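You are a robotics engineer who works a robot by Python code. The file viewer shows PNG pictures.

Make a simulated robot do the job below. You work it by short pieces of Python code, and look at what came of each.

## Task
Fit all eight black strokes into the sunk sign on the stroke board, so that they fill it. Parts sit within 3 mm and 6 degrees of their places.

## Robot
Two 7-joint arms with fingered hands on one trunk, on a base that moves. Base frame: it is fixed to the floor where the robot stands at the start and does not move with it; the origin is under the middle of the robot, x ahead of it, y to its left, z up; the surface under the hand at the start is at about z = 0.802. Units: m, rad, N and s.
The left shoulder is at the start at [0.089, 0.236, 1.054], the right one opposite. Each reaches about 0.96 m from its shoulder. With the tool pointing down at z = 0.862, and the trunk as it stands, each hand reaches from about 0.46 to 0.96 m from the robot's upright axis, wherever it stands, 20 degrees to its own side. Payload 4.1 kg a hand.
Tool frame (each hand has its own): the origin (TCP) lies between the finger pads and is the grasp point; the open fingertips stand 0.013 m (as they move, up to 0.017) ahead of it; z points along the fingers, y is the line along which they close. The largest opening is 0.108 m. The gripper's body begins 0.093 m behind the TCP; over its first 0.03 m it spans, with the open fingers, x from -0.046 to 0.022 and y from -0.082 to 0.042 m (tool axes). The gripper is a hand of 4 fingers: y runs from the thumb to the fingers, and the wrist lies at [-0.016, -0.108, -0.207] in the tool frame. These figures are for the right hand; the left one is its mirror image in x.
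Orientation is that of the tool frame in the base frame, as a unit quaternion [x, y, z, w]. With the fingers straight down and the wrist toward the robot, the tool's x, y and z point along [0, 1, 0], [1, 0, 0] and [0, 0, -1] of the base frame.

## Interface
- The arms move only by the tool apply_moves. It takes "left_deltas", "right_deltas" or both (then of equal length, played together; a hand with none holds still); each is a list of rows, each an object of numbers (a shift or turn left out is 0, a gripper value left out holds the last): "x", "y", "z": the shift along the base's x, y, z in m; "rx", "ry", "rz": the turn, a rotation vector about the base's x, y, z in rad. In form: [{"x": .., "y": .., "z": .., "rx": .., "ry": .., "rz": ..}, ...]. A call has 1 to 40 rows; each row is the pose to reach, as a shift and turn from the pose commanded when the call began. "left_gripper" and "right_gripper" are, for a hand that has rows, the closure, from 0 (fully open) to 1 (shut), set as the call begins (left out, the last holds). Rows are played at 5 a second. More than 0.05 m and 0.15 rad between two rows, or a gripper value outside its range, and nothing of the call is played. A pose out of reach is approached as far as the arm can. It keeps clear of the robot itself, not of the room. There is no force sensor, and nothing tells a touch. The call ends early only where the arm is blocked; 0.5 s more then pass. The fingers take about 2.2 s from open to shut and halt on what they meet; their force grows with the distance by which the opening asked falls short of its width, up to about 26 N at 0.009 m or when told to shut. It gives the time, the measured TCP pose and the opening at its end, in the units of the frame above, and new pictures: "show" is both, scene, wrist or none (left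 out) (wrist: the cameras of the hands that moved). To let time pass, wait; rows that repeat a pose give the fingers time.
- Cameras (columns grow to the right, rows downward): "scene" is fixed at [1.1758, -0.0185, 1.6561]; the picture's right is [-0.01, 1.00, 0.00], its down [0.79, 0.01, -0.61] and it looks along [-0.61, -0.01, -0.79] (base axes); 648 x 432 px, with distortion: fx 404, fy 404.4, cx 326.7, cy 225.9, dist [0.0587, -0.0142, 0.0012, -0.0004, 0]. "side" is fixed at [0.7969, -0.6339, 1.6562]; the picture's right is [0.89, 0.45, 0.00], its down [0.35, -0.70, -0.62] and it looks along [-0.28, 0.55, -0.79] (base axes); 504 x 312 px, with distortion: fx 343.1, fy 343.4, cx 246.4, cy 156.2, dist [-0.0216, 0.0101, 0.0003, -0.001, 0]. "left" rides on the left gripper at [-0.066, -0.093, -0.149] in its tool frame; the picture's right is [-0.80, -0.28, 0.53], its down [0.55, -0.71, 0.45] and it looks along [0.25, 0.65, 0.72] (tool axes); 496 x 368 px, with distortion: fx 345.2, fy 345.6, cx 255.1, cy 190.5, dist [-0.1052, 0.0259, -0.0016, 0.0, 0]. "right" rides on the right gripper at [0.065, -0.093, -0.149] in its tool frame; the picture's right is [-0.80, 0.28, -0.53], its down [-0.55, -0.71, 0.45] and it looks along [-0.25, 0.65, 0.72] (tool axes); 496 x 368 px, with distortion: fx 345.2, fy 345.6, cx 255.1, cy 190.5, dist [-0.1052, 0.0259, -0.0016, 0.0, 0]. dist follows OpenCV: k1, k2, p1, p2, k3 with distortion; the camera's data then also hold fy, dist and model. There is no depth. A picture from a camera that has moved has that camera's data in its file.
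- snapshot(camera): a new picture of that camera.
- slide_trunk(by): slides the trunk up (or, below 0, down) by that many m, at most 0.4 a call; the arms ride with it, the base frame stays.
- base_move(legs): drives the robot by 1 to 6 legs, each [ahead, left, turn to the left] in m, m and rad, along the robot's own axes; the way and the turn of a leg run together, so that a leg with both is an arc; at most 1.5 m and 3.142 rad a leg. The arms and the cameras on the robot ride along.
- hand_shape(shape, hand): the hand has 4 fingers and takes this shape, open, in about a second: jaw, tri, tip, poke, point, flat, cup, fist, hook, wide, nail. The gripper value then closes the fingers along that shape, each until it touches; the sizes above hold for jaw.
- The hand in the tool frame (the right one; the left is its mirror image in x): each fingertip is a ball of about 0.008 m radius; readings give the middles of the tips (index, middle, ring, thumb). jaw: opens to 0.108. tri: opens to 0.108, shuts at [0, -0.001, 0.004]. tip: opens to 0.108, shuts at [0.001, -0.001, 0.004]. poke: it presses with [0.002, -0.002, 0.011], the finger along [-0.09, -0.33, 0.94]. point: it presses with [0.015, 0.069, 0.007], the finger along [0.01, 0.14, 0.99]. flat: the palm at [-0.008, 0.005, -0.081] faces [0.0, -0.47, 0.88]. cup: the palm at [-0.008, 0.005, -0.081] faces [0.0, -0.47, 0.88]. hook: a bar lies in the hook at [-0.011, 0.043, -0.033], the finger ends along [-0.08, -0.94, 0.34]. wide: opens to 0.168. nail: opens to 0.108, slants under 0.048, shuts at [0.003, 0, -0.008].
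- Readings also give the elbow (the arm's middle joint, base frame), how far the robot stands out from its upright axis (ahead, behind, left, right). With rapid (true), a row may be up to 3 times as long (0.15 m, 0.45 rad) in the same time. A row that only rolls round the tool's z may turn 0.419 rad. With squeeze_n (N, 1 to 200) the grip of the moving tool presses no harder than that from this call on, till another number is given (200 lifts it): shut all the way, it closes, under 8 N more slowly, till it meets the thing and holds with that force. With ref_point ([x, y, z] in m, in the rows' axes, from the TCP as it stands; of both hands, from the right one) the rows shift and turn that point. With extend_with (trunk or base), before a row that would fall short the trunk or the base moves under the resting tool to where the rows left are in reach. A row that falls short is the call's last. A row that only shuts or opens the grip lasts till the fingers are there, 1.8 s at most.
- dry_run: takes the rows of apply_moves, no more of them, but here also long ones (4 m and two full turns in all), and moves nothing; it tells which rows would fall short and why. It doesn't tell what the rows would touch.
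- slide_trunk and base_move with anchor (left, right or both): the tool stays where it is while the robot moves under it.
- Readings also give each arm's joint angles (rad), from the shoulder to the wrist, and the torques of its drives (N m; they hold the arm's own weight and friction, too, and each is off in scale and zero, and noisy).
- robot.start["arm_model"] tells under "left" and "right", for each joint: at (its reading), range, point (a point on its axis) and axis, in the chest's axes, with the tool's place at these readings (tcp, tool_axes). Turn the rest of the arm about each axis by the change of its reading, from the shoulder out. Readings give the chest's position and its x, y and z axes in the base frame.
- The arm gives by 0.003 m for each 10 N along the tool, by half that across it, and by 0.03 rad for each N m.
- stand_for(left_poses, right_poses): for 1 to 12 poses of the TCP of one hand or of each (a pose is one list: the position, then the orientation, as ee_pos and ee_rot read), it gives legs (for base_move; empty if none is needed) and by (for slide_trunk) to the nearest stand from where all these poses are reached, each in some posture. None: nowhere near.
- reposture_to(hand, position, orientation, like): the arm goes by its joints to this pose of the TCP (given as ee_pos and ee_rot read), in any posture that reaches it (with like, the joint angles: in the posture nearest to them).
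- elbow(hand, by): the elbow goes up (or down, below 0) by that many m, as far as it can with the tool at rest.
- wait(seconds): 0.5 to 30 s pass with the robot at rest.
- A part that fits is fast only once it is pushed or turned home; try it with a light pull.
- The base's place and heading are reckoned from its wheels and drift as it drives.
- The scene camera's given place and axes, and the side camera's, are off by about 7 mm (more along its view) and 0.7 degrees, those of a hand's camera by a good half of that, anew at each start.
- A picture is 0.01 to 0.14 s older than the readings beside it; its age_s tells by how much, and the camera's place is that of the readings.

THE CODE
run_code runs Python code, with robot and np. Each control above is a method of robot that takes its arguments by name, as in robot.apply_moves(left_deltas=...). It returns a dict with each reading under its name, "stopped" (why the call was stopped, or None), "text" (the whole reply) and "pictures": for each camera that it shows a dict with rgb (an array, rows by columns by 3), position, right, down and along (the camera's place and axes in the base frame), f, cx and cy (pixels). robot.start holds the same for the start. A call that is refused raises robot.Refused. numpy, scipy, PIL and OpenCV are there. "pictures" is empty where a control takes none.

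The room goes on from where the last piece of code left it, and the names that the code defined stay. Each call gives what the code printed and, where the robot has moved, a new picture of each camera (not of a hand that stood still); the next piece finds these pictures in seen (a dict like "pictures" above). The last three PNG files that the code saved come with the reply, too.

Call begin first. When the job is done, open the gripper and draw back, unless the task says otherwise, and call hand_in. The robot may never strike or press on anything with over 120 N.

Request:
begin()

```text
The code runs in /workdir/runs/start0.
time_s: 0.0
left_ee_pos: [0.6022, 0.3028, 1.0372]
left_ee_rot: [0.707, 0.707, -0.001, -0.001]
left_gripper_width: 0.1079
left_shape: jaw
left_fingertips: [[-0.0088, 0.0609, 0.0037], [0.0097, 0.0623, 0.004], [0.0285, 0.0623, -0.0005], [0.0069, -0.0607, 0.0026]]
left_joint angles: [1.038, 1.159, -0.375, 2.161, 1.216, -1.817, 0.988]
left_joint torques: [18.4, 10.26, 9.23, -0.83, -1.33, 0.51, 0.15]
left_elbow: [0.3311, 0.5351, 1.0369]
right_ee_pos: [0.6202, -0.2931, 1.0728]
right_ee_rot: [0.707, 0.708, -0.001, -0.001]
right_gripper_width: 0.1076
right_shape: jaw
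right_fingertips: [[0.0086, 0.0611, 0.004], [-0.0096, 0.062, 0.0038], [-0.028, 0.0621, -0.0006], [-0.0066, -0.0605, 0.0018]]
right_joint angles: [1.337, 1.269, -0.616, 1.672, -1.805, 1.642, -2.503]
right_joint torques: [18.29, 8.45, 9.45, -0.65, 0.21, -0.8, -0.22]
right_elbow: [0.3211, -0.5338, 1.125]
trunk travel left (down, up): [-0.55, 0.39]
robot x, y, heading: [-0.0004, 0.0026, 0.002]
stands out: [0.702, 0.289, 0.618, 0.614]
chest position: [0.0037, -0.0009, 1.0436]
chest axes: [[1.0, 0.0, -0.004], [0.0, 1.0, 0.0001], [0.004, -0.0001, 1.0]]
at 0 s; pictures: scene, right, left, side
```

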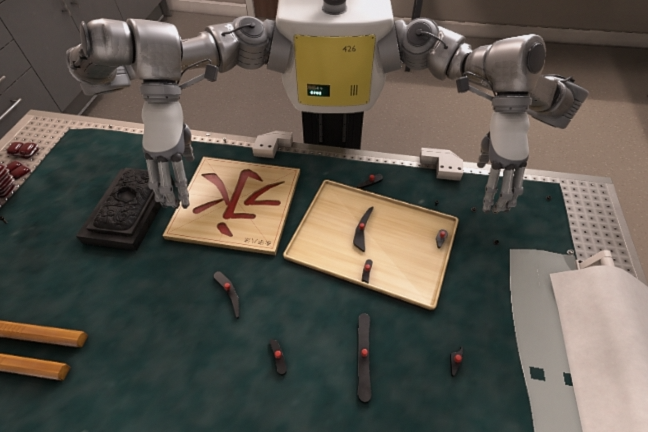

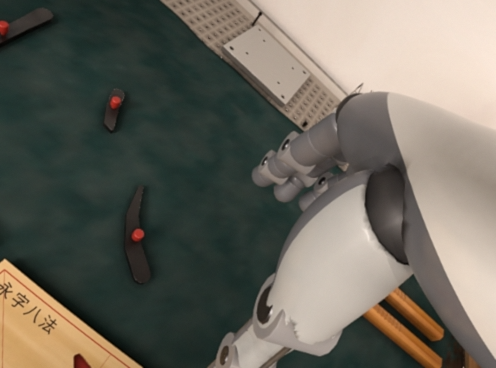

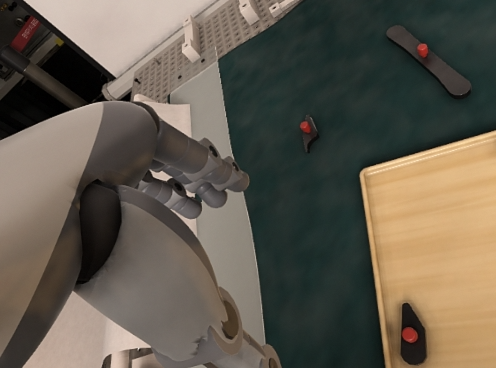

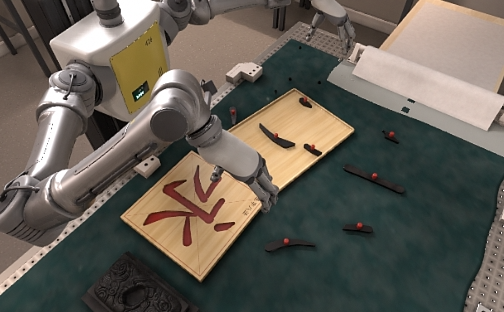

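```python
import cv2, os, json
from PIL import Image
st=robot.start
print(st.keys())
for k,p in st['pictures'].items():
    print(k,{kk:(vv if kk!='rgb' else vv.shape) for kk,vv in p.items()})
print(st['arm_model'])
def save(name,img,crop=None,s=1):
    if crop: img=img[crop[1]:crop[3],crop[0]:crop[2]]
    if s!=1: img=cv2.resize(img,None,fx=s,fy=s,interpolation=cv2.INTER_CUBIC)
    Image.fromarray(img).save(name)
save('a.png',st['pictures']['scene']['rgb'],(140,130,500,420),3.5)
save('b.png',st['pictures']['side']['rgb'],(100,60,440,300),3.5)
```

```text
dict_keys(['stopped', 'text', 'time_s', 'left_ee_pos', 'left_ee_rot', 'left_gripper_width', 'left_shape', 'left_fingertips', 'left_joint angles', 'left_joint torques', 'left_elbow', 'right_ee_pos', 'right_ee_rot', 'right_gripper_width', 'right_shape', 'right_fingertips', 'right_joint angles', 'right_joint torques', 'right_elbow', 'trunk travel left (down, up)', 'robot x, y, heading', 'stands out', 'chest position', 'chest axes', 'pictures', 'arm_model'])
scene {'position': array([ 1.1758, -0.0185,  1.6561]), 'right': array([-0.0094,  1.    ,  0.    ]), 'down': array([ 0.7929,  0.0075, -0.6094]), 'along': array([-0.6093, -0.0057, -0.7929]), 'f': 404.0, 'cx': 326.7, 'cy': 225.9, 'fy': 404.4, 'dist': array([ 0.0587, -0.0142,  0.0012, -0.0004,  0.    ]), 'model': 'radial', 'age_s': 0.057, 'rgb': (432, 648, 3)}
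right {'position': array([ 0.5276, -0.2296,  1.2225]), 'right': array([ 0.2846, -0.7968,  0.533 ]), 'down': array([-0.7055, -0.5506, -0.4463]), 'along': array([ 0.6491, -0.249 , -0.7189]), 'f': 345.2, 'cx': 255.1, 'cy': 190.5, 'fy': 345.6, 'dist': array([-0.1052,  0.0259, -0.0016,  0.    ,  0.    ]), 'model': 'radial', 'age_s': 0.032, 'rgb': (368, 496, 3)}
left {'position': array([0.5085, 0.2392, 1.1867]), 'right': array([-0.2836, -0.7985, -0.531 ]), 'down': array([-0.707 ,  0.5483, -0.4468]), 'along': array([ 0.6478,  0.2486, -0.7201]), 'f': 345.2, 'cx': 255.1, 'cy': 190.5, 'fy': 345.6, 'dist': array([-0.1052,  0.0259, -0.0016,  0.    ,  0.    ]), 'model': 'radial', 'age_s': 0.029, 'rgb': (368, 496, 3)}
side {'position': array([ 0.7969, -0.6339,  1.6562]), 'right': array([0.8927, 0.4506, 0.    ]), 'down': array([ 0.3545, -0.7024, -0.6173]), 'along': array([-0.2781,  0.5511, -0.7868]), 'f': 343.1, 'cx': 246.4, 'cy': 156.2, 'fy': 343.4, 'dist': array([-0.0216,  0.0101,  0.0003, -0.001 ,  0.    ]), 'model': 'radial', 'age_s': 0.114, 'rgb': (312, 504, 3)}
{'left': {'at': [1.03795, 1.15838, -0.37612, 2.16159, 1.21719, -1.81759, 0.98855], 'range': [[-1.15192, 2.96706], [-0.40143, 2.56563], [-2.56563, 2.56563], [0.03491, 2.51327], [-2.86234, 2.86234], [-2.00713, 2.00713], [-3.00197, 3.00197]], 'point': [[0.0658, 0.1657, 0.0006], [0.0845, 0.2361, 0.0109], [0.1492, 0.3305, 0.0004], [0.3226, 0.5371, -0.0064], [0.3789, 0.4657, 0.0558], [0.484, 0.3197, 0.2052], [0.5174, 0.3197, 0.1615]], 'axis': [[0.0012, -0.9554, -0.2955], [0.5046, -0.2545, 0.825], [-0.5635, -0.8211, 0.0914], [0.4231, -0.3818, -0.8218], [-0.2755, 0.8098, -0.518], [-0.6633, -0.5502, -0.5072], [-0.6073, -0.0002, 0.7944]], 'slides': [False, False, False, False, False, False, False], 'tcp': [0.5937, 0.3036, -0.001], 'tool_axes':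 [[-0.0004, 1.0, -0.0001], [1.0, 0.0004, 0.0069], [0.0069, -0.0001, -1.0]]}, 'right': {'at': [1.33657, 1.26973, -0.61645, 1.6715, -1.80502, 1.6427, -2.50315], 'range': [[-1.15192, 2.96706], [-0.40143, 2.56563], [-2.56563, 2.56563], [0.03491, 2.51327], [-2.86234, 2.86234], [-2.00713, 2.00713], [-3.00197, 3.00197]], 'point': [[0.0658, -0.1656, 0.0006], [0.0869, -0.2343, 0.0166], [0.15, -0.3292, 0.0305], [0.3178, -0.5346, 0.0804], [0.3997, -0.4961, 0.1434], [0.5018, -0.3102, 0.2418], [0.5352, -0.3102, 0.1981]], 'axis': [[-0.0012, -0.9553, 0.2956], [-0.2284, -0.2875, -0.9301], [0.5496, -0.8267, 0.1206], [-0.5237, -0.2284, 0.8207], [0.5924, 0.5947, 0.5435], [-0.474, 0.8028, -0.3617], [0.6072, 0.0005, -0.7946]], 'slides': [False, False, False, False, False, False, False], 'tcp': [0.6114, -0.2939, 0.0356], 'tool_axes': [[-0.0005, 1.0, 0.0002], [1.0, 0.0005, 0.0067], [0.0067, 0.0002, -1.0]]}}
at 0 s; pictures: a.png, b.png
```

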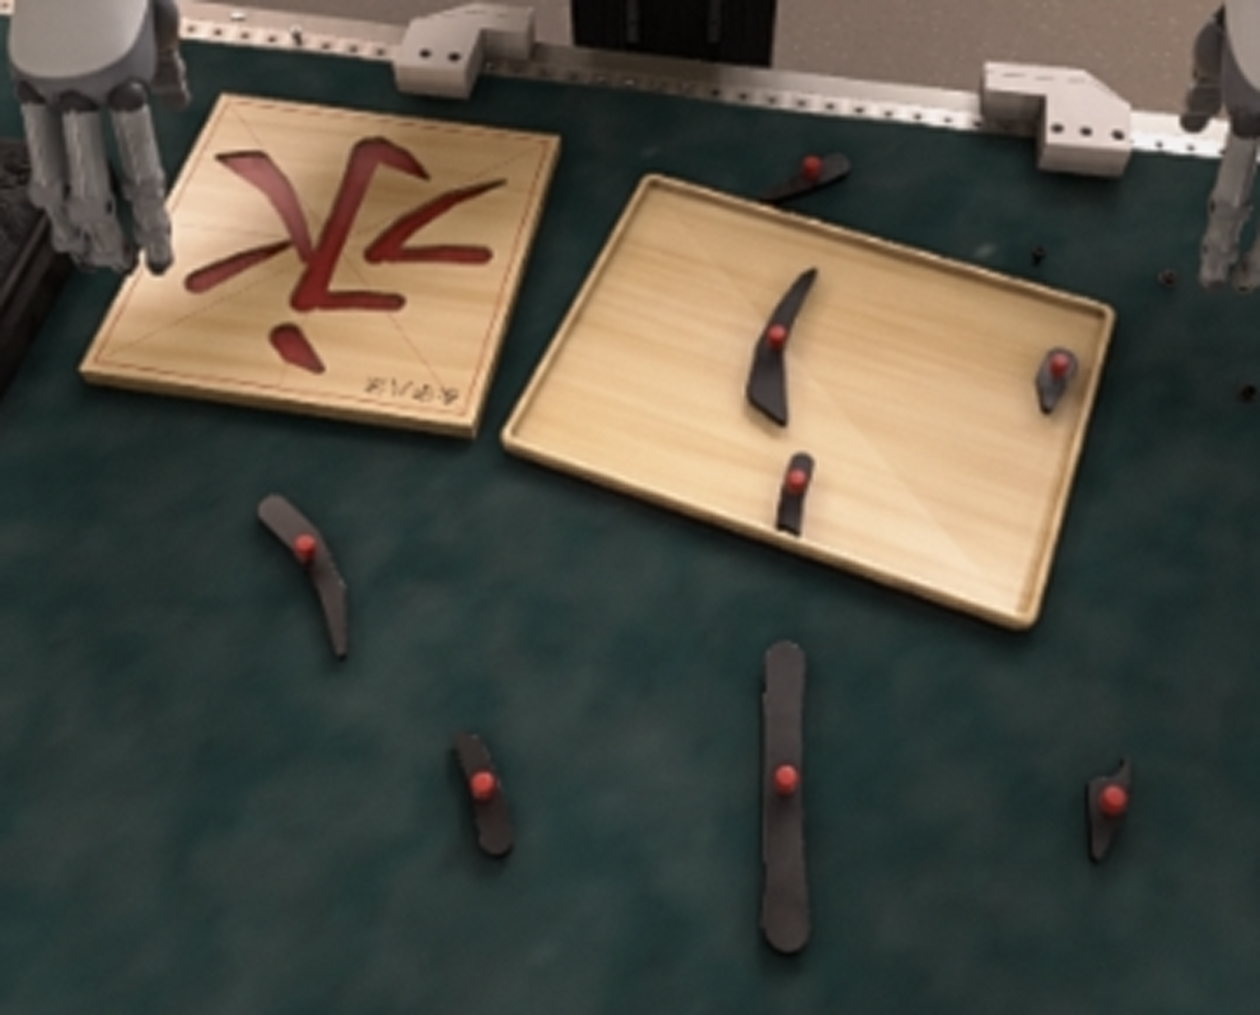

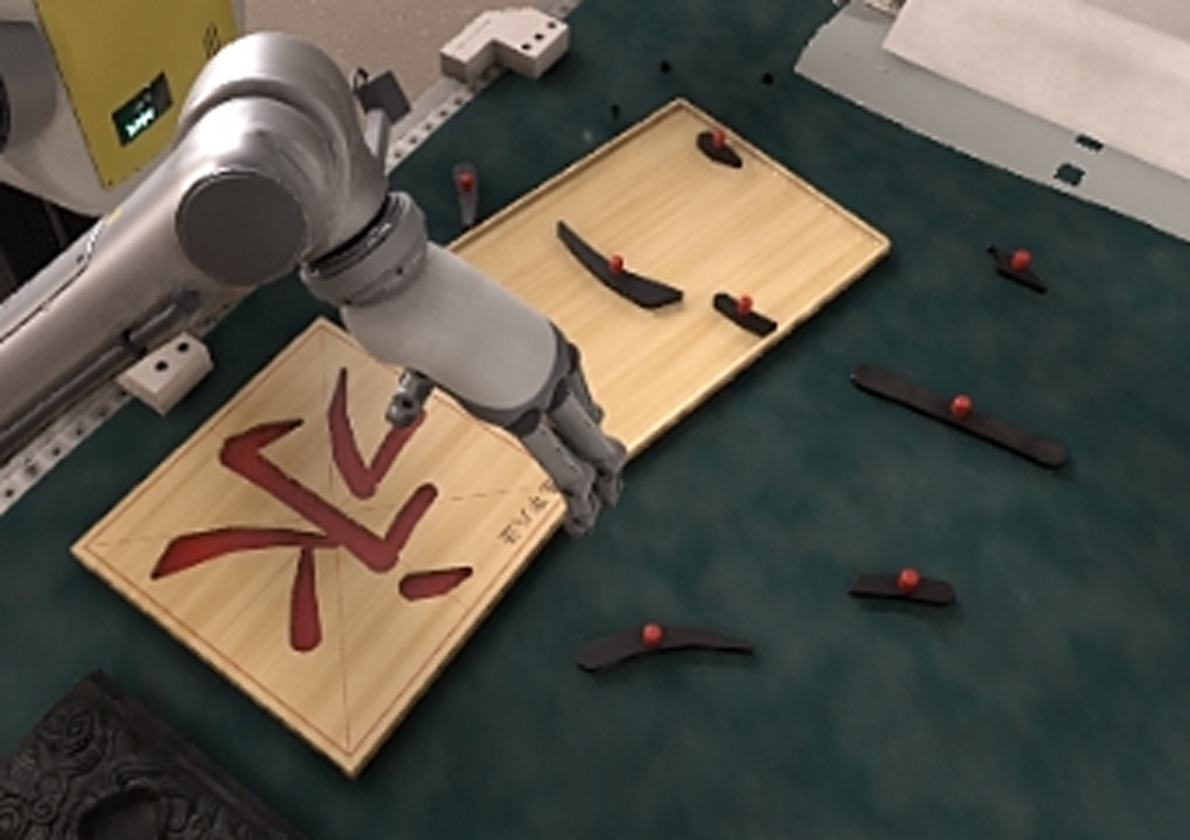

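```python
from scipy.spatial.transform import Rotation as Rot
def camR(p): return np.stack([p['right'],p['down'],p['along']],1)  # cam->base
def Kof(p): return np.array([[p['f'],0,p['cx']],[0,p['fy'],p['cy']],[0,0,1.]])
def proj(p,X):
    X=np.asarray(X,float); sh=X.shape[:-1]
    c=(X.reshape(-1,3)-p['position'])@camR(p)
    x=c[:,0]/c[:,2]; y=c[:,1]/c[:,2]; k1,k2,p1,p2,k3=p['dist']
    r2=x*x+y*y; f=1+k1*r2+k2*r2*r2+k3*r2**3
    xd=x*f+2*p1*x*y+p2*(r2+2*x*x); yd=y*f+p1*(r2+2*y*y)+2*p2*x*y
    uv=np.stack([p['f']*xd+p['cx'],p['fy']*yd+p['cy']],1)
    uv[(c[:,2]<0.01)|(r2>1.6)]=-1e4
    return uv.reshape(sh+(2,))
def ray(p,uv):
    uv=np.asarray(uv,float).reshape(-1,1,2)
    n=cv2.undistortPointsIter(uv,Kof(p),np.array(p['dist']),None,None,(3,40,1e-9)).reshape(-1,2)
    d=np.c_[n,np.ones(len(n))]@camR(p).T
    return d/np.linalg.norm(d,axis=1,keepdims=True)
def back(p,uv,z):
    d=ray(p,uv); t=(z-p['position'][2])/d[:,2]
    return p['position']+d*t[:,None]
def tri(obs):
    A=np.zeros((3,3));b=np.zeros(3)
    for p,uv in obs:
        d=ray(p,uv)[0]; M=np.eye(3)-np.outer(d,d); A+=M; b+=M@p['position']
    X=np.linalg.solve(A,b)
    return X,[np.round(proj(p,X)-uv,1) for p,uv in obs]
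def ortho(p,x0,x1,y0,y1,z,res=0.001):
    # picture: up=+x, left=+y
    xs=np.arange(x1,x0,-res); ys=np.arange(y1,y0,-res)
    X,Y=np.meshgrid(xs,ys,indexing='ij')
    uv=proj(p,np.stack([X,Y,np.full_like(X,z)],-1)).astype(np.float32)
    return cv2.remap(p['rgb'],uv[...,0],uv[...,1],cv2.INTER_CUBIC)
def grid(img,x0,x1,y0,y1,res,step=0.05):
    img=img.copy()
    for x in np.arange(np.ceil(x0/step)*step,x1,step):
        r=int(round((x1-x)/res)); cv2.line(img,(0,r),(8,r),(255,255,0),1); cv2.putText(img,'%.2f'%x,(10,r+4),0,0.4,(255,255,0),1)
        for y in np.arange(np.ceil(y0/step)*step,y1,step):
            c=int(round((y1-y)/res)); cv2.circle(img,(c,r),1,(0,255,255),-1)
    for y in np.arange(np.ceil(y0/step)*step,y1,step):
        c=int(round((y1-y)/res)); cv2.line(img,(c,0),(c,8),(255,255,0),1); cv2.putText(img,'%.2f'%y,(c-15,20),0,0.4,(255,255,0),1)
    return img
P0=st['pictures']
B=(0.3,1.0,-0.5,0.45)
save('a.png',grid(ortho(P0['scene'],*B,0.81,0.0008),*B,0.0008))
save('b.png',grid(ortho(P0['side'],*B,0.81,0.0008),*B,0.0008))
def reds(img,minA=5):
    f=img.astype(float); m=((f[...,0]>1.8*f[...,1])&(f[...,0]>120)).astype(np.uint8)
    n,l,s,c=cv2.connectedComponentsWithStats(m)
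    return [(np.round(c[i],1),s[i,4]) for i in range(1,n) if s[i,4]>=minA]
for k in P0: print(k,reds(P0[k]['rgb']))
```

```text
scene [(array([265.5, 204. ]), np.int32(6)), (array([198.8, 209.8]), np.int32(18)), (array([361.3, 224.9]), np.int32(9)), (array([224.2, 231.2]), np.int32(33)), (array([366.7, 266.5]), np.int32(11)), (array([226.5, 285. ]), np.int32(14)), (array([364.1, 351.4]), np.int32(20)), (array([277.4, 353.1]), np.int32(25)), (array([457.9, 356.9]), np.int32(22))]
right [(array([ 2.6, 25.6]), np.int32(59)), (array([114.5, 101.1]), np.int32(67)), (array([137.4, 234.1]), np.int32(90))]
left [(array([422.5,  49.2]), np.int32(87)), (array([304.7, 126. ]), np.int32(53)), (array([409.5, 334.9]), np.int32(148))]
side [(array([275.6, 134.3]), np.int32(7)), (array([391.3, 133.1]), np.int32(9)), (array([312.3, 146.1]), np.int32(9)), (array([374.5, 174.7]), np.int32(6)), (array([215.3, 183.7]), np.int32(7)), (array([202.9, 196.9]), np.int32(15)), (array([208. , 216.7]), np.int32(57)), (array([157.9, 216.9]), np.int32(61)), (array([359.3, 224.5]), np.int32(13)), (array([223.5, 227.8]), np.int32(16)), (array([285.7, 240.5]), np.int32(12))]
at 0 s; pictures: a.png, b.png
```

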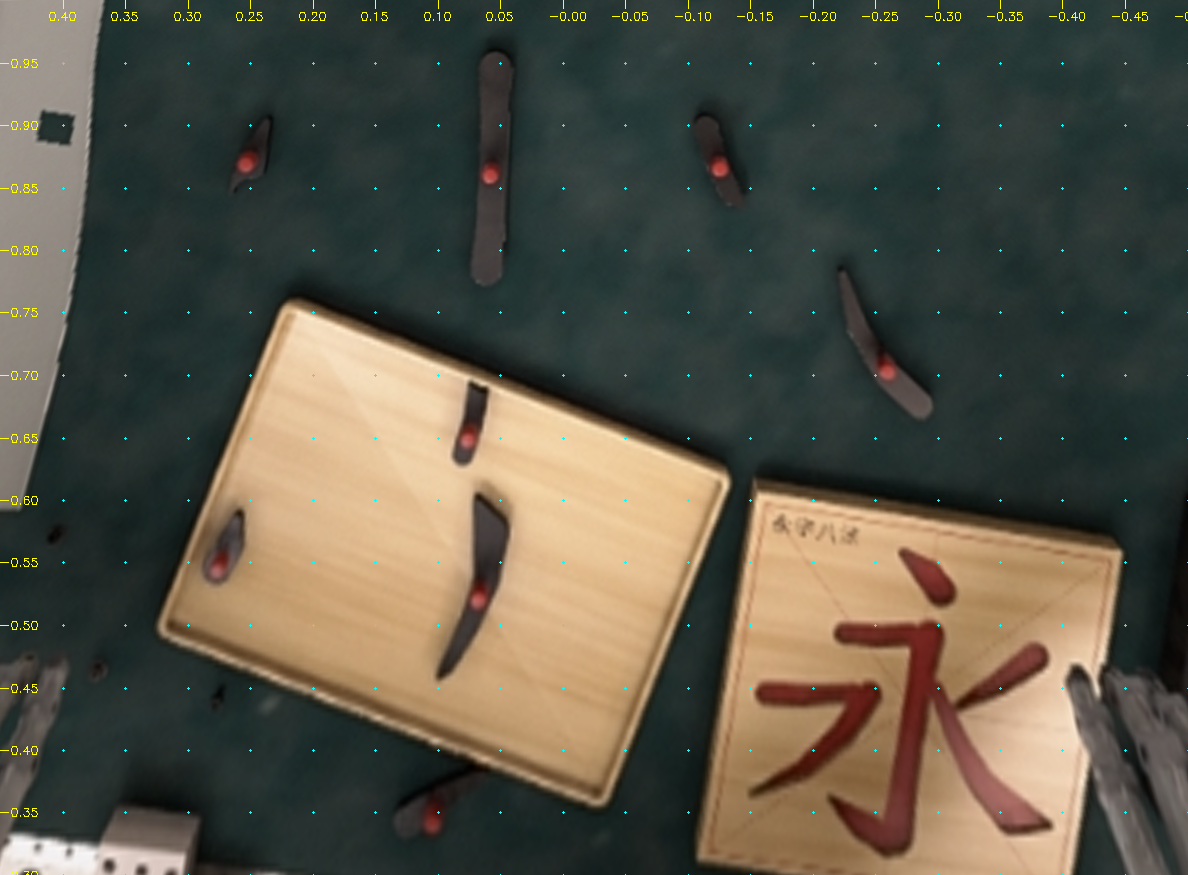

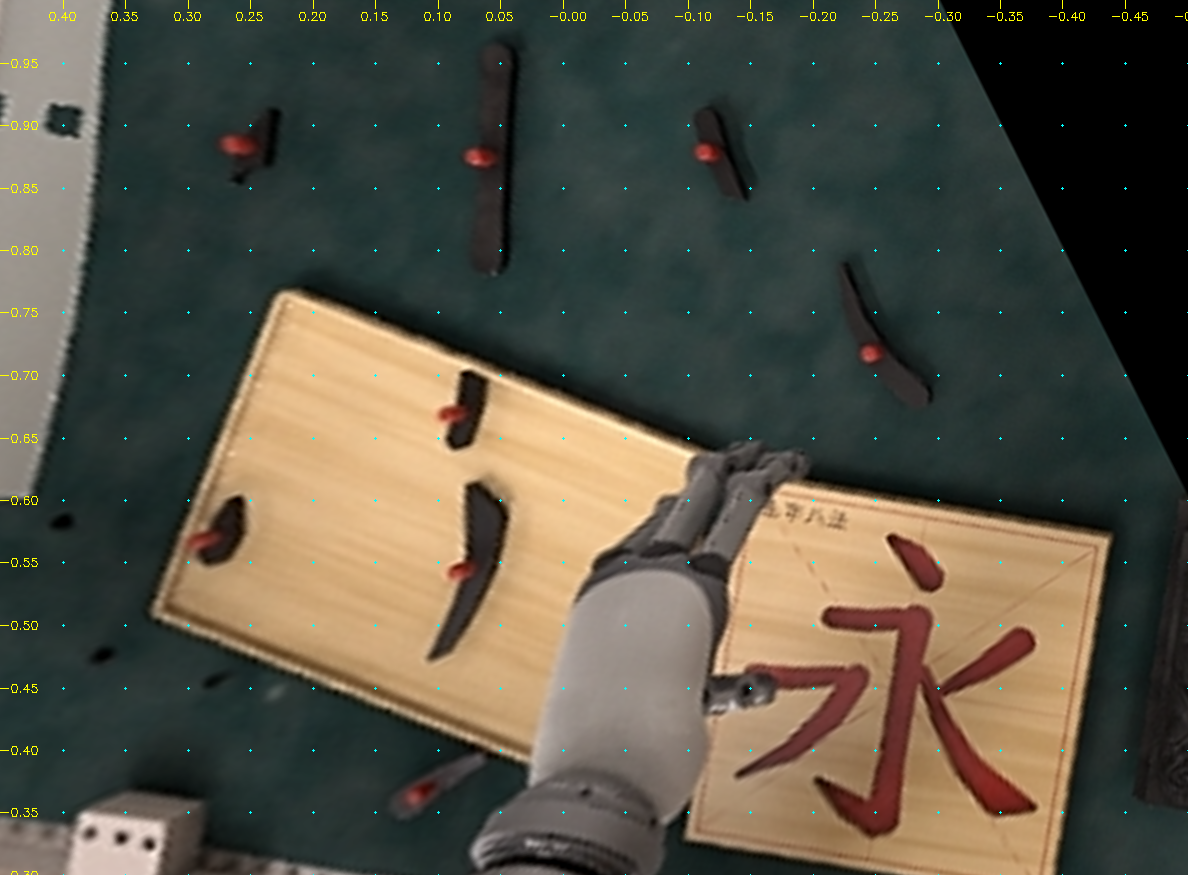

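```python
import time
AM=st['arm_model']
def fk(hand,q,chest=None,full=False):
    m=AM[hand]; R=np.eye(3); t=np.zeros(3); pts=[]; axs=[]
    for i in range(7):
        a=np.array(m['axis'][i]); a/=np.linalg.norm(a); p=np.array(m['point'][i])
        pts.append(R@p+t); axs.append(R@a)
        Ri=Rot.from_rotvec(a*(q[i]-m['at'][i])).as_matrix()
        t=t+R@(p-Ri@p); R=R@Ri
    P=R@np.array(m['tcp'])+t; Rt=R@np.array(m['tool_axes']).T
    if chest is None: chest=(np.array(st['chest position']),np.array(st['chest axes']).T)
    c,Rc=chest
    if full: return c+Rc@P,Rc@Rt,np.array(pts)@Rc.T+c,np.array(axs)@Rc.T
    return c+Rc@P,Rc@Rt
print(fk('right',st['right_joint angles']))
Rdown=np.array([[0,1,0],[1,0,0],[0,0,-1.]]).T
def Rz(a): return Rot.from_euler('z',a,degrees=True).as_matrix()
def Ryaw(a): return Rz(a)@Rdown
def ik(hand,P,R,q0,chest=None,margin=0.08,it=60):
    rg=np.array(AM[hand]['range']); lo=rg[:,0]+margin; hi=rg[:,1]-margin
    q=np.clip(np.array(q0,float),lo,hi)
    for _ in range(it):
        p,r,pts,ax=fk(hand,q,chest,True)
        e=np.r_[P-p,0.3*Rot.from_matrix(R@r.T).as_rotvec()]
        if np.linalg.norm(e)<3e-4: return q,True
        J=np.r_[np.cross(ax,p-pts).T,0.3*ax.T]
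        w=np.ones(7)
        for k in range(3):
            Jw=J*w; dq=w*(Jw.T@np.linalg.solve(Jw@Jw.T+1e-4*np.eye(6),e))
            bad=((q<=lo+1e-6)&(dq<0))|((q>=hi-1e-6)&(dq>0))
            if not bad.any(): break
            w[bad]=0
        dq*=min(1,0.4/(np.abs(dq).max()+1e-9)); q=np.clip(q+dq,lo,hi)
    return q,False
def yawrange(hand,P,q0,chest=None):
    q,ok=ik(hand,P,Ryaw(0),q0,chest); out=[]
    if not ok: 
        return None
    for s in (-1,1):
        qq=q;a=0
        while abs(a)<300:
            q2,ok=ik(hand,P,Ryaw(a+s*10),qq,chest,it=25)
            if not ok: break
            qq=q2;a+=s*10
        out.append(a)
    return out
t0=time.time()
for P in [(0.33,-0.26),(0.43,-0.27),(0.55,-0.28),(0.65,-0.28),(0.55,0.07),(0.65,0.07),(0.86,0.06),(0.87,-0.125),(0.36,0.1),(0.55,0.27)]:
    print(P,yawrange('right',np.array([*P,0.83]),st['right_joint angles']),yawrange('left',np.array([*P,0.83]),st['left_joint angles']))
print(time.time()-t0)
```

```text
(array([ 0.61530223, -0.29414325,  1.0770484 ]), array([[-1.91313764e-03,  1.00002099e+00,  3.93622140e-03],
       [ 9.99997922e-01,  1.91057537e-03,  8.97028497e-04],
       [ 8.92842151e-04,  3.93783040e-03, -1.00002232e+00]]))
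(0.33, -0.26) None [-280, 60]
(0.43, -0.27) None [-210, 70]
(0.55, -0.28) [-300, 30] [-140, 50]
(0.65, -0.28) [-300, 20] [-100, 30]
(0.55, 0.07) [-300, 60] [-250, 60]
(0.65, 0.07) [-110, 50] [-220, 120]
(0.86, 0.06) [0, 10] [-50, 40]
(0.87, -0.125) [-40, 10] None
(0.36, 0.1) [-300, 90] None
(0.55, 0.27) [-50, 60] [-240, 80]
1.1601946353912354
at 0 s; pictures: none, as the robot has not moved
```

```python
import pickle
S={'last':st}
LOG=[]
def upd(r):
    S['last']=r; return r
def pose(hand,r=None):
    r=r or S['last']
    return np.array(r[hand+'_ee_pos']),Rot.from_quat(r[hand+'_ee_rot']).as_matrix()
def yawof(R): 
    return np.degrees(np.arctan2(R[1,1],R[0,1]))
def mkrows(hand,wps,step=0.035,rstep=0.12,start=None):
    P0_,R0=start or pose(hand); rows=[]; Pp,Rp=P0_,R0
    for P,R in wps:
        P=np.array(P,float); R=Rp if R is None else R
        rv=Rot.from_matrix(R@Rp.T).as_rotvec()
        n=max(1,int(np.ceil(max(np.linalg.norm(P-Pp)/step,np.linalg.norm(rv)/rstep))))
        for i in range(1,n+1):
            p=Pp+(P-Pp)*i/n; r=Rot.from_rotvec(rv*i/n).as_matrix()@Rp
            d=p-P0_; v=Rot.from_matrix(r@R0.T).as_rotvec()
            rows.append(dict(x=float(d[0]),y=float(d[1]),z=float(d[2]),rx=float(v[0]),ry=float(v[1]),rz=float(v[2])))
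        Pp,Rp=P,R
    return rows
def dry(hand,wps,**k):
    rows=mkrows(hand,wps,**({'step':0.06,'rstep':0.25}|k))
    r=robot.dry_run(**{hand+'_deltas':rows}); return r
def go(hand,wps,step=0.035,rstep=0.12,show=None,grip=None,quiet=False,**kw):
    rows=mkrows(hand,wps,step,rstep)
    assert len(rows)<=40,len(rows)
    a={hand+'_deltas':rows}
    if grip is not None: a[hand+'_gripper']=grip
    if show: a['show']=show
    r=upd(robot.apply_moves(**a,**kw))
    P,R=pose(hand); Rt=[w[1] for w in wps if w[1] is not None]
    er=np.degrees(Rot.from_matrix(Rt[-1]@R.T).as_rotvec()) if Rt else 0
    if r['stopped'] or not quiet: print('go',hand,'at',P,'yaw %.1f'%yawof(R),'err mm',np.round((np.array(wps[-1][0])-P)*1e3,1),'deg',np.round(er,2),'w',r[hand+'_gripper_width'],'stopped',r['stopped'])
    return r
def snap(cam,tag=''):
    r=robot.snapshot(camera=cam)
    p=dict(r['pictures'][cam]); p['tag']=tag; p['cam']=cam
    src=r if 'right_ee_pos' in r else S['last']
    if 'right_ee_pos' in r: upd(r)
    p['rd']={k:v for k,v in src.items() if k not in('pictures','text')}
    LOG.append(p); return p
p=snap('right','t'); print(p['rd'].keys())
r=robot.snapshot(camera='right'); print(r['text'])
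for P in [(0.5,-0.29,0.98),(0.42,-0.33,0.98),(0.40,-0.36,0.95)]:
    print(P,dry('right',[(P,Ryaw(0))])['text'])
```

```text
dict_keys(['stopped', 'time_s', 'left_ee_pos', 'left_ee_rot', 'left_gripper_width', 'left_shape', 'left_fingertips', 'left_joint angles', 'left_joint torques', 'left_elbow', 'right_ee_pos', 'right_ee_rot', 'right_gripper_width', 'right_shape', 'right_fingertips', 'right_joint angles', 'right_joint torques', 'right_elbow', 'trunk travel left (down, up)', 'robot x, y, heading', 'stands out', 'chest position', 'chest axes', 'arm_model'])
taken
(0.5, -0.29, 0.98) every row is in reach
right fingertips at the last pose, as now bent (base frame): [[0.56, -0.282, 0.978], [0.561, -0.301, 0.978], [0.561, -0.319, 0.982], [0.438, -0.298, 0.979]]
(0.42, -0.33, 0.98) every row is in reach
right fingertips at the last pose, as now bent (base frame): [[0.48, -0.322, 0.978], [0.481, -0.341, 0.978], [0.481, -0.359, 0.982], [0.358, -0.338, 0.979]]
(0.4, -0.36, 0.95) every row is in reach
right fingertips at the last pose, as now bent (base frame): [[0.46, -0.352, 0.948], [0.461, -0.371, 0.948], [0.461, -0.389, 0.952], [0.338, -0.368, 0.949]]
at 0 s; pictures: scene, side
```

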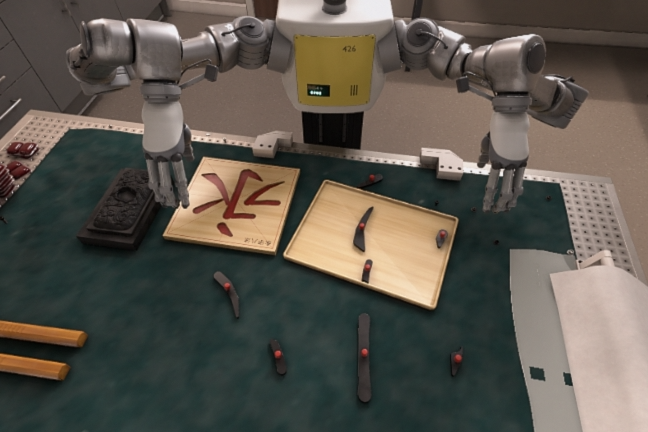

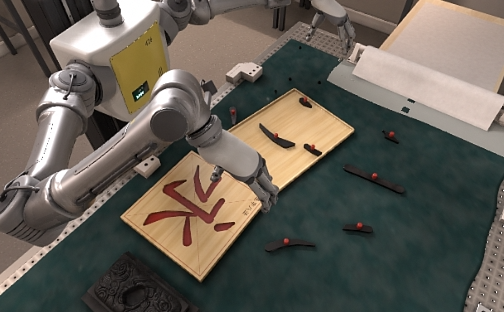

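```python
r=upd(robot.hand_shape(shape='tri',hand='right')); print(r['right_fingertips'],r['right_gripper_width'])
r=go('right',[((0.48,-0.36,0.97),Ryaw(0))],grip=0.7)
print(r['right_fingertips'],r['right_joint angles'],r['chest position'])
p=snap('right','b0')
save('a.png',p['rgb'],s=2)
```

```text
[[0.0101, 0.0608, 0.0036], [-0.0096, 0.062, 0.0038], [-0.0278, -0.008, -0.0577], [-0.0066, -0.0605, 0.0018]] 0.1051
go right at [ 0.4813 -0.3593  0.9709] yaw 0.1 err mm [-1.3 -0.7 -0.9] deg [-0.08 -0.24 -0.08] w 0.0353 stopped None
[[0.0091, 0.0236, 0.0038], [-0.0105, 0.0236, 0.0045], [-0.0275, -0.0062, -0.0592], [-0.0023, -0.0265, 0.0035]] [0.777, 1.82, -0.459, 2.136, -1.597, 1.175, -2.414] [0.0034, -0.0012, 1.0436]
at 3 s; pictures: scene, right, side, a.png
```

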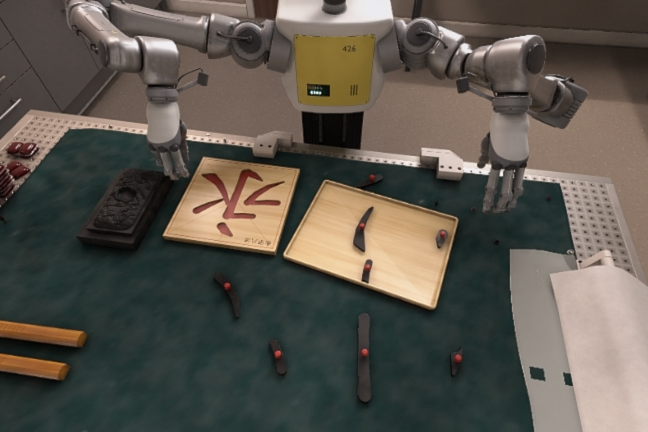

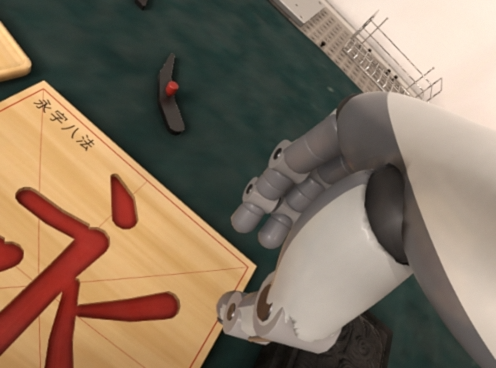

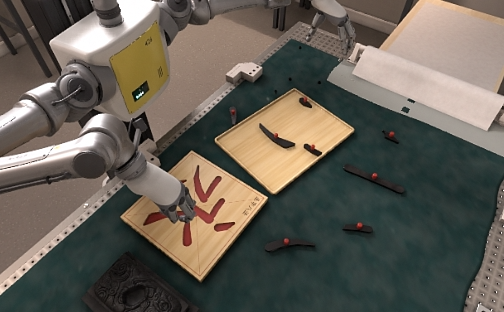

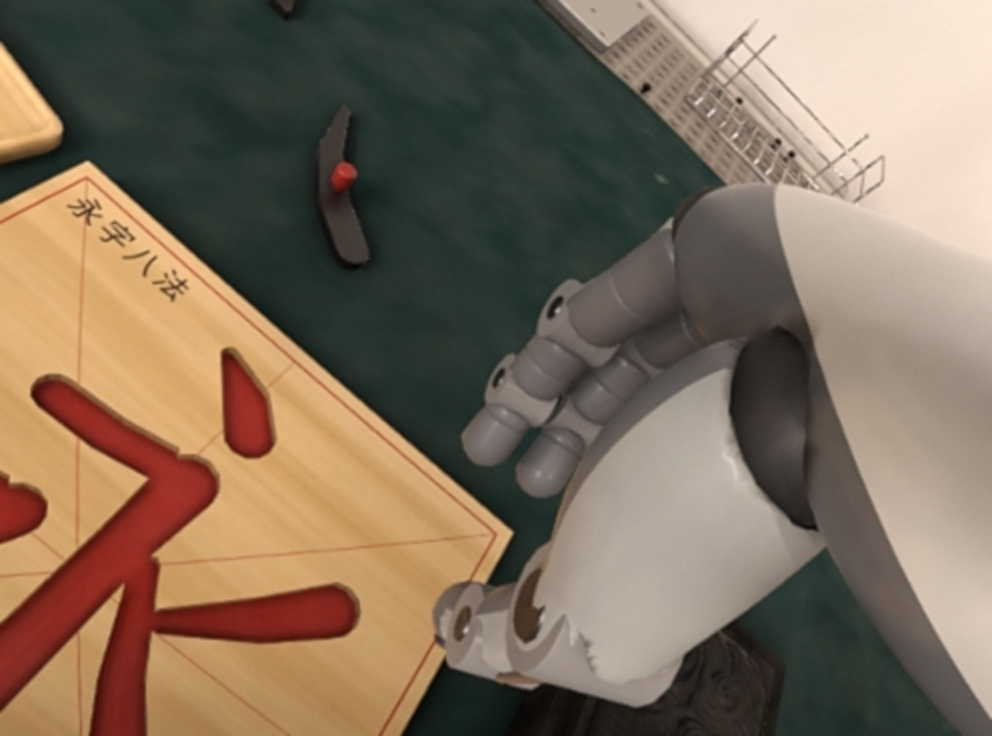

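```python
def cam_in_tool(p,hand='right'):
    P,R=pose(hand,p['rd']); return R.T@(p['position']-P),R.T@camR(p)
tc,Rc=cam_in_tool(LOG[-1]); print(tc,Rc); print(cam_in_tool(LOG[0]))
def lookat(T,d,yaw,tilt=0,roll=0,uv=(150,190)):
    R=Rz(yaw)@Rot.from_euler('y',tilt,degrees=True).as_matrix()@Rot.from_euler('x',roll,degrees=True).as_matrix()@Rdown
    v=np.array([(uv[0]-255.1)/345.2,(uv[1]-190.5)/345.6,1]); v/=np.linalg.norm(v)
    dirn=R@Rc@v; C=np.array(T)-d*dirn
    return C-R@tc,R,dirn
T=(0.44,-0.27,0.815)
for yaw,tilt,roll,d in [(0,30,0,0.33),(0,15,0,0.33),(-40,30,0,0.33),(-80,30,0,0.33),(-80,0,0,0.33),(-120,0,0,0.33),(-120,30,0,0.33),(-160,10,0,0.33),(20,30,0,0.33),(-40,0,0,0.33)]:
    P,R,dn=lookat(T,d,yaw,tilt,roll)
    print(yaw,tilt,np.round(P,3),np.round(dn,2),dry('right',[(P,R)])['text'].split('\nright fingertips')[0])
```

```text
[ 0.06533799 -0.09193316 -0.1472192 ] [[-0.79724642 -0.54873176 -0.25153243]
 [ 0.28111299 -0.70618379  0.64969396]
 [-0.53412628  0.44732093  0.71729667]]
(array([ 0.06363112, -0.09293296, -0.14943776]), array([[-0.7972004 , -0.54960317, -0.24991864],
       [ 0.28196565, -0.70501309,  0.65077704],
       [-0.5338008 ,  0.44829366,  0.71706272]]))
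0 30 [ 0.43  -0.333  0.971] [ 0.05 -0.01 -1.  ] every row is in reach
0 15 [ 0.39  -0.333  0.963] [ 0.3  -0.01 -0.95] every row is in reach
-40 30 [ 0.392 -0.312  0.971] [ 0.03 -0.04 -1.  ] every row is in reach
-80 30 [ 0.376 -0.271  0.971] [ 0.   -0.05 -1.  ] every row is in reach
-80 0 [ 0.363 -0.196  0.945] [ 0.09 -0.53 -0.84] every row is in reach
-120 0 [ 0.429 -0.164  0.945] [-0.28 -0.46 -0.84] every row is in reach
-120 30 [ 0.39  -0.23   0.971] [-0.03 -0.04 -1.  ] every row is in reach
-160 10 [ 0.477 -0.19   0.958] [-0.37 -0.12 -0.92] every row is in reach
20 30 [ 0.452 -0.332  0.971] [ 0.05  0.01 -1.  ] every row is in reach
-40 0 [ 0.333 -0.263  0.945] [ 0.41 -0.35 -0.84] right hand would fall short: row 2, 3 (row 2: joint 4, 6 at its end (1 is at the shoulder); short by 0.005 m and 0.017 rad; the last pose is in reach with the trunk moved by -0.05 m; with extend_with the robot looks for a place from which the rows are in reach)
at 3 s; pictures: scene, side
```

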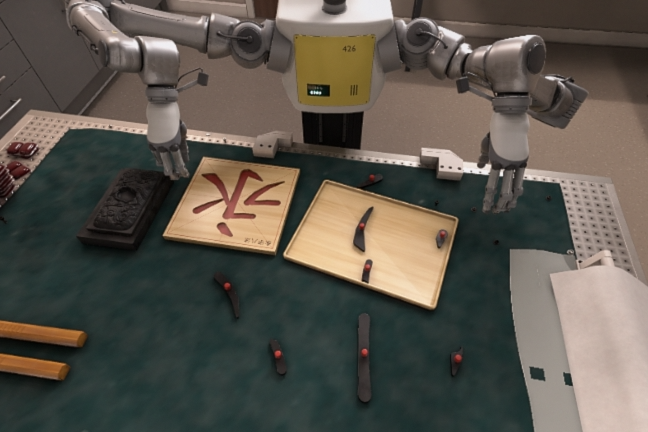

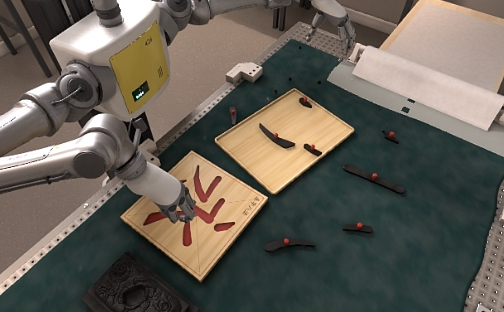

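```python
def montage(ps,name,cols=3,s=1):
    ims=[p['rgb'] if isinstance(p,dict) else p for p in ps]
    h=max(i.shape[0] for i in ims); w=max(i.shape[1] for i in ims)
    rows=(len(ims)+cols-1)//cols; M=np.zeros((rows*h,cols*w,3),np.uint8)
    for k,i in enumerate(ims): M[(k//cols)*h:(k//cols)*h+i.shape[0],(k%cols)*w:(k%cols)*w+i.shape[1]]=i
    save(name,M,s=s)
def settle(t=0.6): return upd(robot.wait(seconds=t))
V=[]
for yaw,tilt,roll,d in [(0,30,0,0.33),(0,15,0,0.33),(-40,30,0,0.33),(-80,30,0,0.33),(-80,5,0,0.33),(-120,5,0,0.33)]:
    P,R,dn=lookat(T,d,yaw,tilt,roll)
    r=go('right',[(P,R)]); 
    if r['stopped']: break
    r=settle(); print(r['right_joint angles'],r['right_elbow'],r['chest position'])
    V.append(snap('right','board'))
montage(V,'a.png')
```

```text
go right at [ 0.429  -0.3359  0.9715] yaw -0.4 err mm [ 1.3  3.1 -0.4] deg [0.38 0.34 0.15] w 0.033 stopped None
[1.025, 1.525, -0.581, 1.974, -1.408, 1.782, -2.405] [0.2269, -0.5896, 1.1068] [0.0036, -0.0005, 1.0438]
go right at [ 0.3873 -0.33    0.9652] yaw 0.1 err mm [ 2.9 -2.8 -1.9] deg [ 0.22 -0.03 -0.19] w 0.033 stopped None
[0.806, 1.836, -0.431, 2.248, -1.395, 1.396, -2.354] [0.127, -0.5983, 1.1653] [0.0039, -0.0006, 1.0429]
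go right at [ 0.3917 -0.314   0.9713] yaw -40.2 err mm [ 0.5  2.1 -0.2] deg [-0.03 -0.01  0.16] w 0.033 stopped None
[1.002, 1.602, -0.553, 2.128, -1.353, 1.813, -1.616] [0.201, -0.5985, 1.1215] [0.003, -0.0005, 1.0426]
go right at [ 0.3761 -0.2719  0.9708] yaw -80.1 err mm [0.4 0.6 0.3] deg [0.32 0.17 0.18] w 0.033 stopped None
[1.201, 1.529, -0.714, 2.253, -1.264, 1.876, -0.684] [0.2387, -0.5813, 1.137] [0.0031, -0.0003, 1.043]
go right at [ 0.3639 -0.2064  0.9509] yaw -80.1 err mm [ 1.3 -0.9  1.5] deg [0.16 0.1  0.12] w 0.033 stopped None
[1.756, 1.073, -1.299, 2.339, -1.283, 2.014, -0.14] [0.3778, -0.4472, 1.1984] [0.0033, 0.0002, 1.0414]
go right at [ 0.4249 -0.174   0.9532] yaw -119.9 err mm [-1.9  0.2 -0.8] deg [-0.21  0.03 -0.07] w 0.033 stopped None
[1.998, 0.99, -1.752, 1.976, -1.038, 1.794, 0.18] [0.3788, -0.4019, 1.2578] [0.0041, 0.0012, 1.0428]
at 17 s; pictures: scene, right, side, a.png
```

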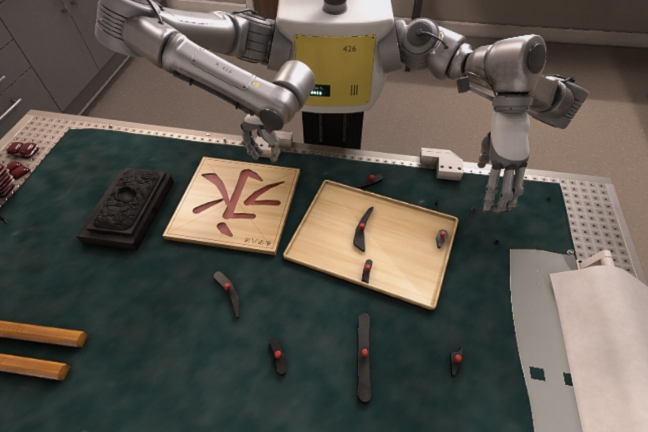

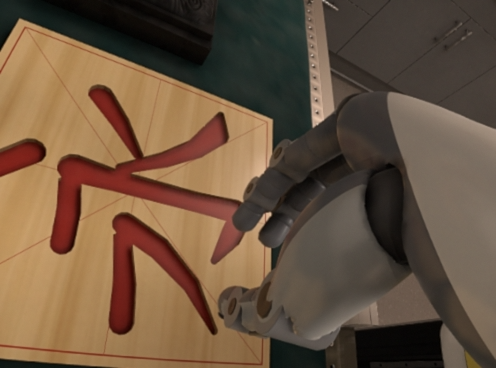

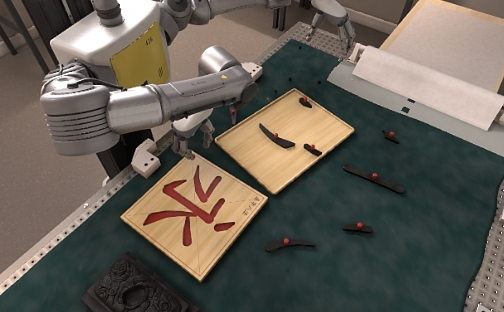

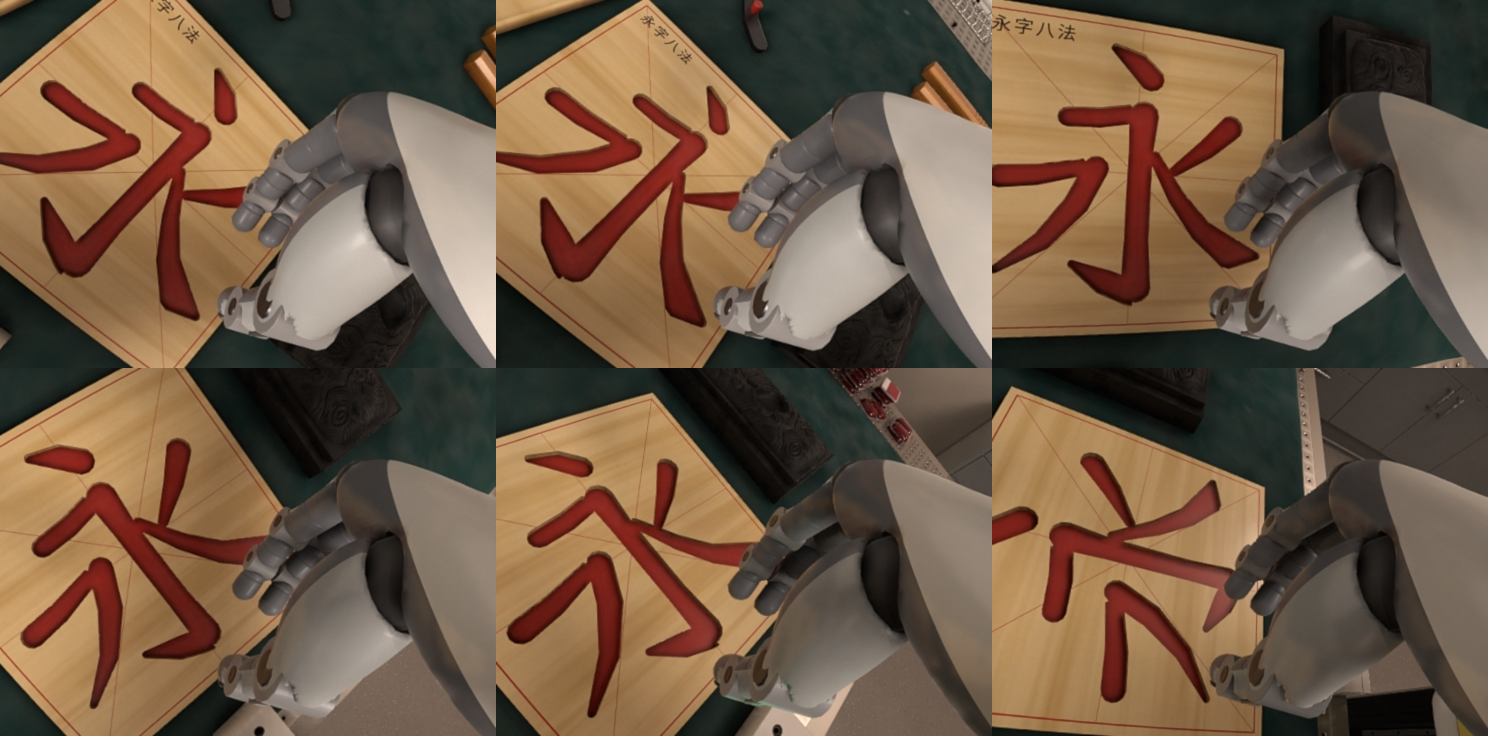

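```python
for TT,yaw,tilt,roll,d in [((0.47,-0.27,0.815),-160,10,0,0.30),((0.50,-0.28,0.815),-120,25,0,0.25),((0.40,-0.30,0.815),-100,25,0,0.25),((0.42,-0.20,0.815),-60,28,0,0.25),((0.52,-0.28,0.815),-30,0,0,0.27),((0.52,-0.26,0.815),10,0,0,0.27)]:
    P,R,dn=lookat(TT,d,yaw,tilt,roll)
    t=dry('right',[(P,R)])['text']; print(np.round(P,3),t.split('\n')[0])
    if not t.startswith('every'): continue
    r=go('right',[(P,R)]); 
    if r['stopped']: break
    r=settle(); print(r['right_joint angles'],r['right_elbow'],r['chest position'])
    V.append(snap('right','board'))
montage(V[6:],'a.png')
BB=(0.27,0.63,-0.46,-0.09)
montage([ortho(p,*BB,0.817,0.0008) for p in V],'b.png',cols=4)
```

```text
[ 0.496 -0.193  0.931] every row is in reach
go right at [ 0.4958 -0.1943  0.9315] yaw -160.1 err mm [ 0.5  1.  -0.8] deg [-0.07 -0.38  0.04] w 0.033 stopped None
[1.92, 1.042, -1.861, 1.724, -0.901, 1.655, 0.515] [0.3768, -0.4248, 1.2341] [0.0046, 0.0014, 1.0451]
[ 0.451 -0.237  0.89 ] every row is in reach
go right at [ 0.4506 -0.2373  0.8915] yaw -119.6 err mm [ 0.7 -0.1 -1.1] deg [ 0.03  0.52 -0.2 ] w 0.033 stopped None
[1.871, 1.332, -1.794, 2.122, -1.283, 1.464, 0.0] [0.3093, -0.5136, 1.2151] [0.0055, 0.0009, 1.0422]
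[ 0.34  -0.277  0.89 ] every row is in reach
go right at [ 0.3392 -0.2769  0.8887] yaw -100.3 err mm [0.5 0.2 1.7] deg [ 0.17 -0.27  0.17] w 0.033 stopped None
[1.885, 1.6, -1.782, 2.463, -1.379, 1.494, -0.248] [0.2187, -0.5637, 1.2106] [0.0039, -0.0003, 1.0439]
[ 0.361 -0.224  0.891] every row is in reach
go right at [ 0.3621 -0.2236  0.89  ] yaw -59.9 err mm [-1.3 -0.7  1. ] deg [-0.09 -0.27 -0.15] w 0.033 stopped None
[1.861, 1.473, -1.712, 2.393, -1.419, 1.389, -0.867] [0.2601, -0.5416, 1.214] [0.0041, -0.0002, 1.0436]
[ 0.442 -0.308  0.895] every row is in reach
go right at [ 0.4444 -0.3068  0.8965] yaw -30.0 err mm [-2.8 -1.  -1.6] deg [ 0.11 -0.2  -0.  ] w 0.033 stopped None
[1.871, 1.571, -1.703, 2.431, -1.925, 1.438, -1.351] [0.2272, -0.5624, 1.2142] [0.004, -0.0003, 1.0436]
[ 0.478 -0.332  0.895] every row is in reach
go right at [ 0.4759 -0.332   0.8947] yaw 10.1 err mm [1.9 0.3 0.2] deg [-0.28  0.38 -0.14] w 0.033 stopped None
[1.745, 1.827, -1.735, 2.246, -1.749, 0.833, -2.423] [0.1388, -0.5941, 1.1812] [0.0024, -0.001, 1.0431]
at 30 s; pictures: scene, right, side, a.png, b.png
```

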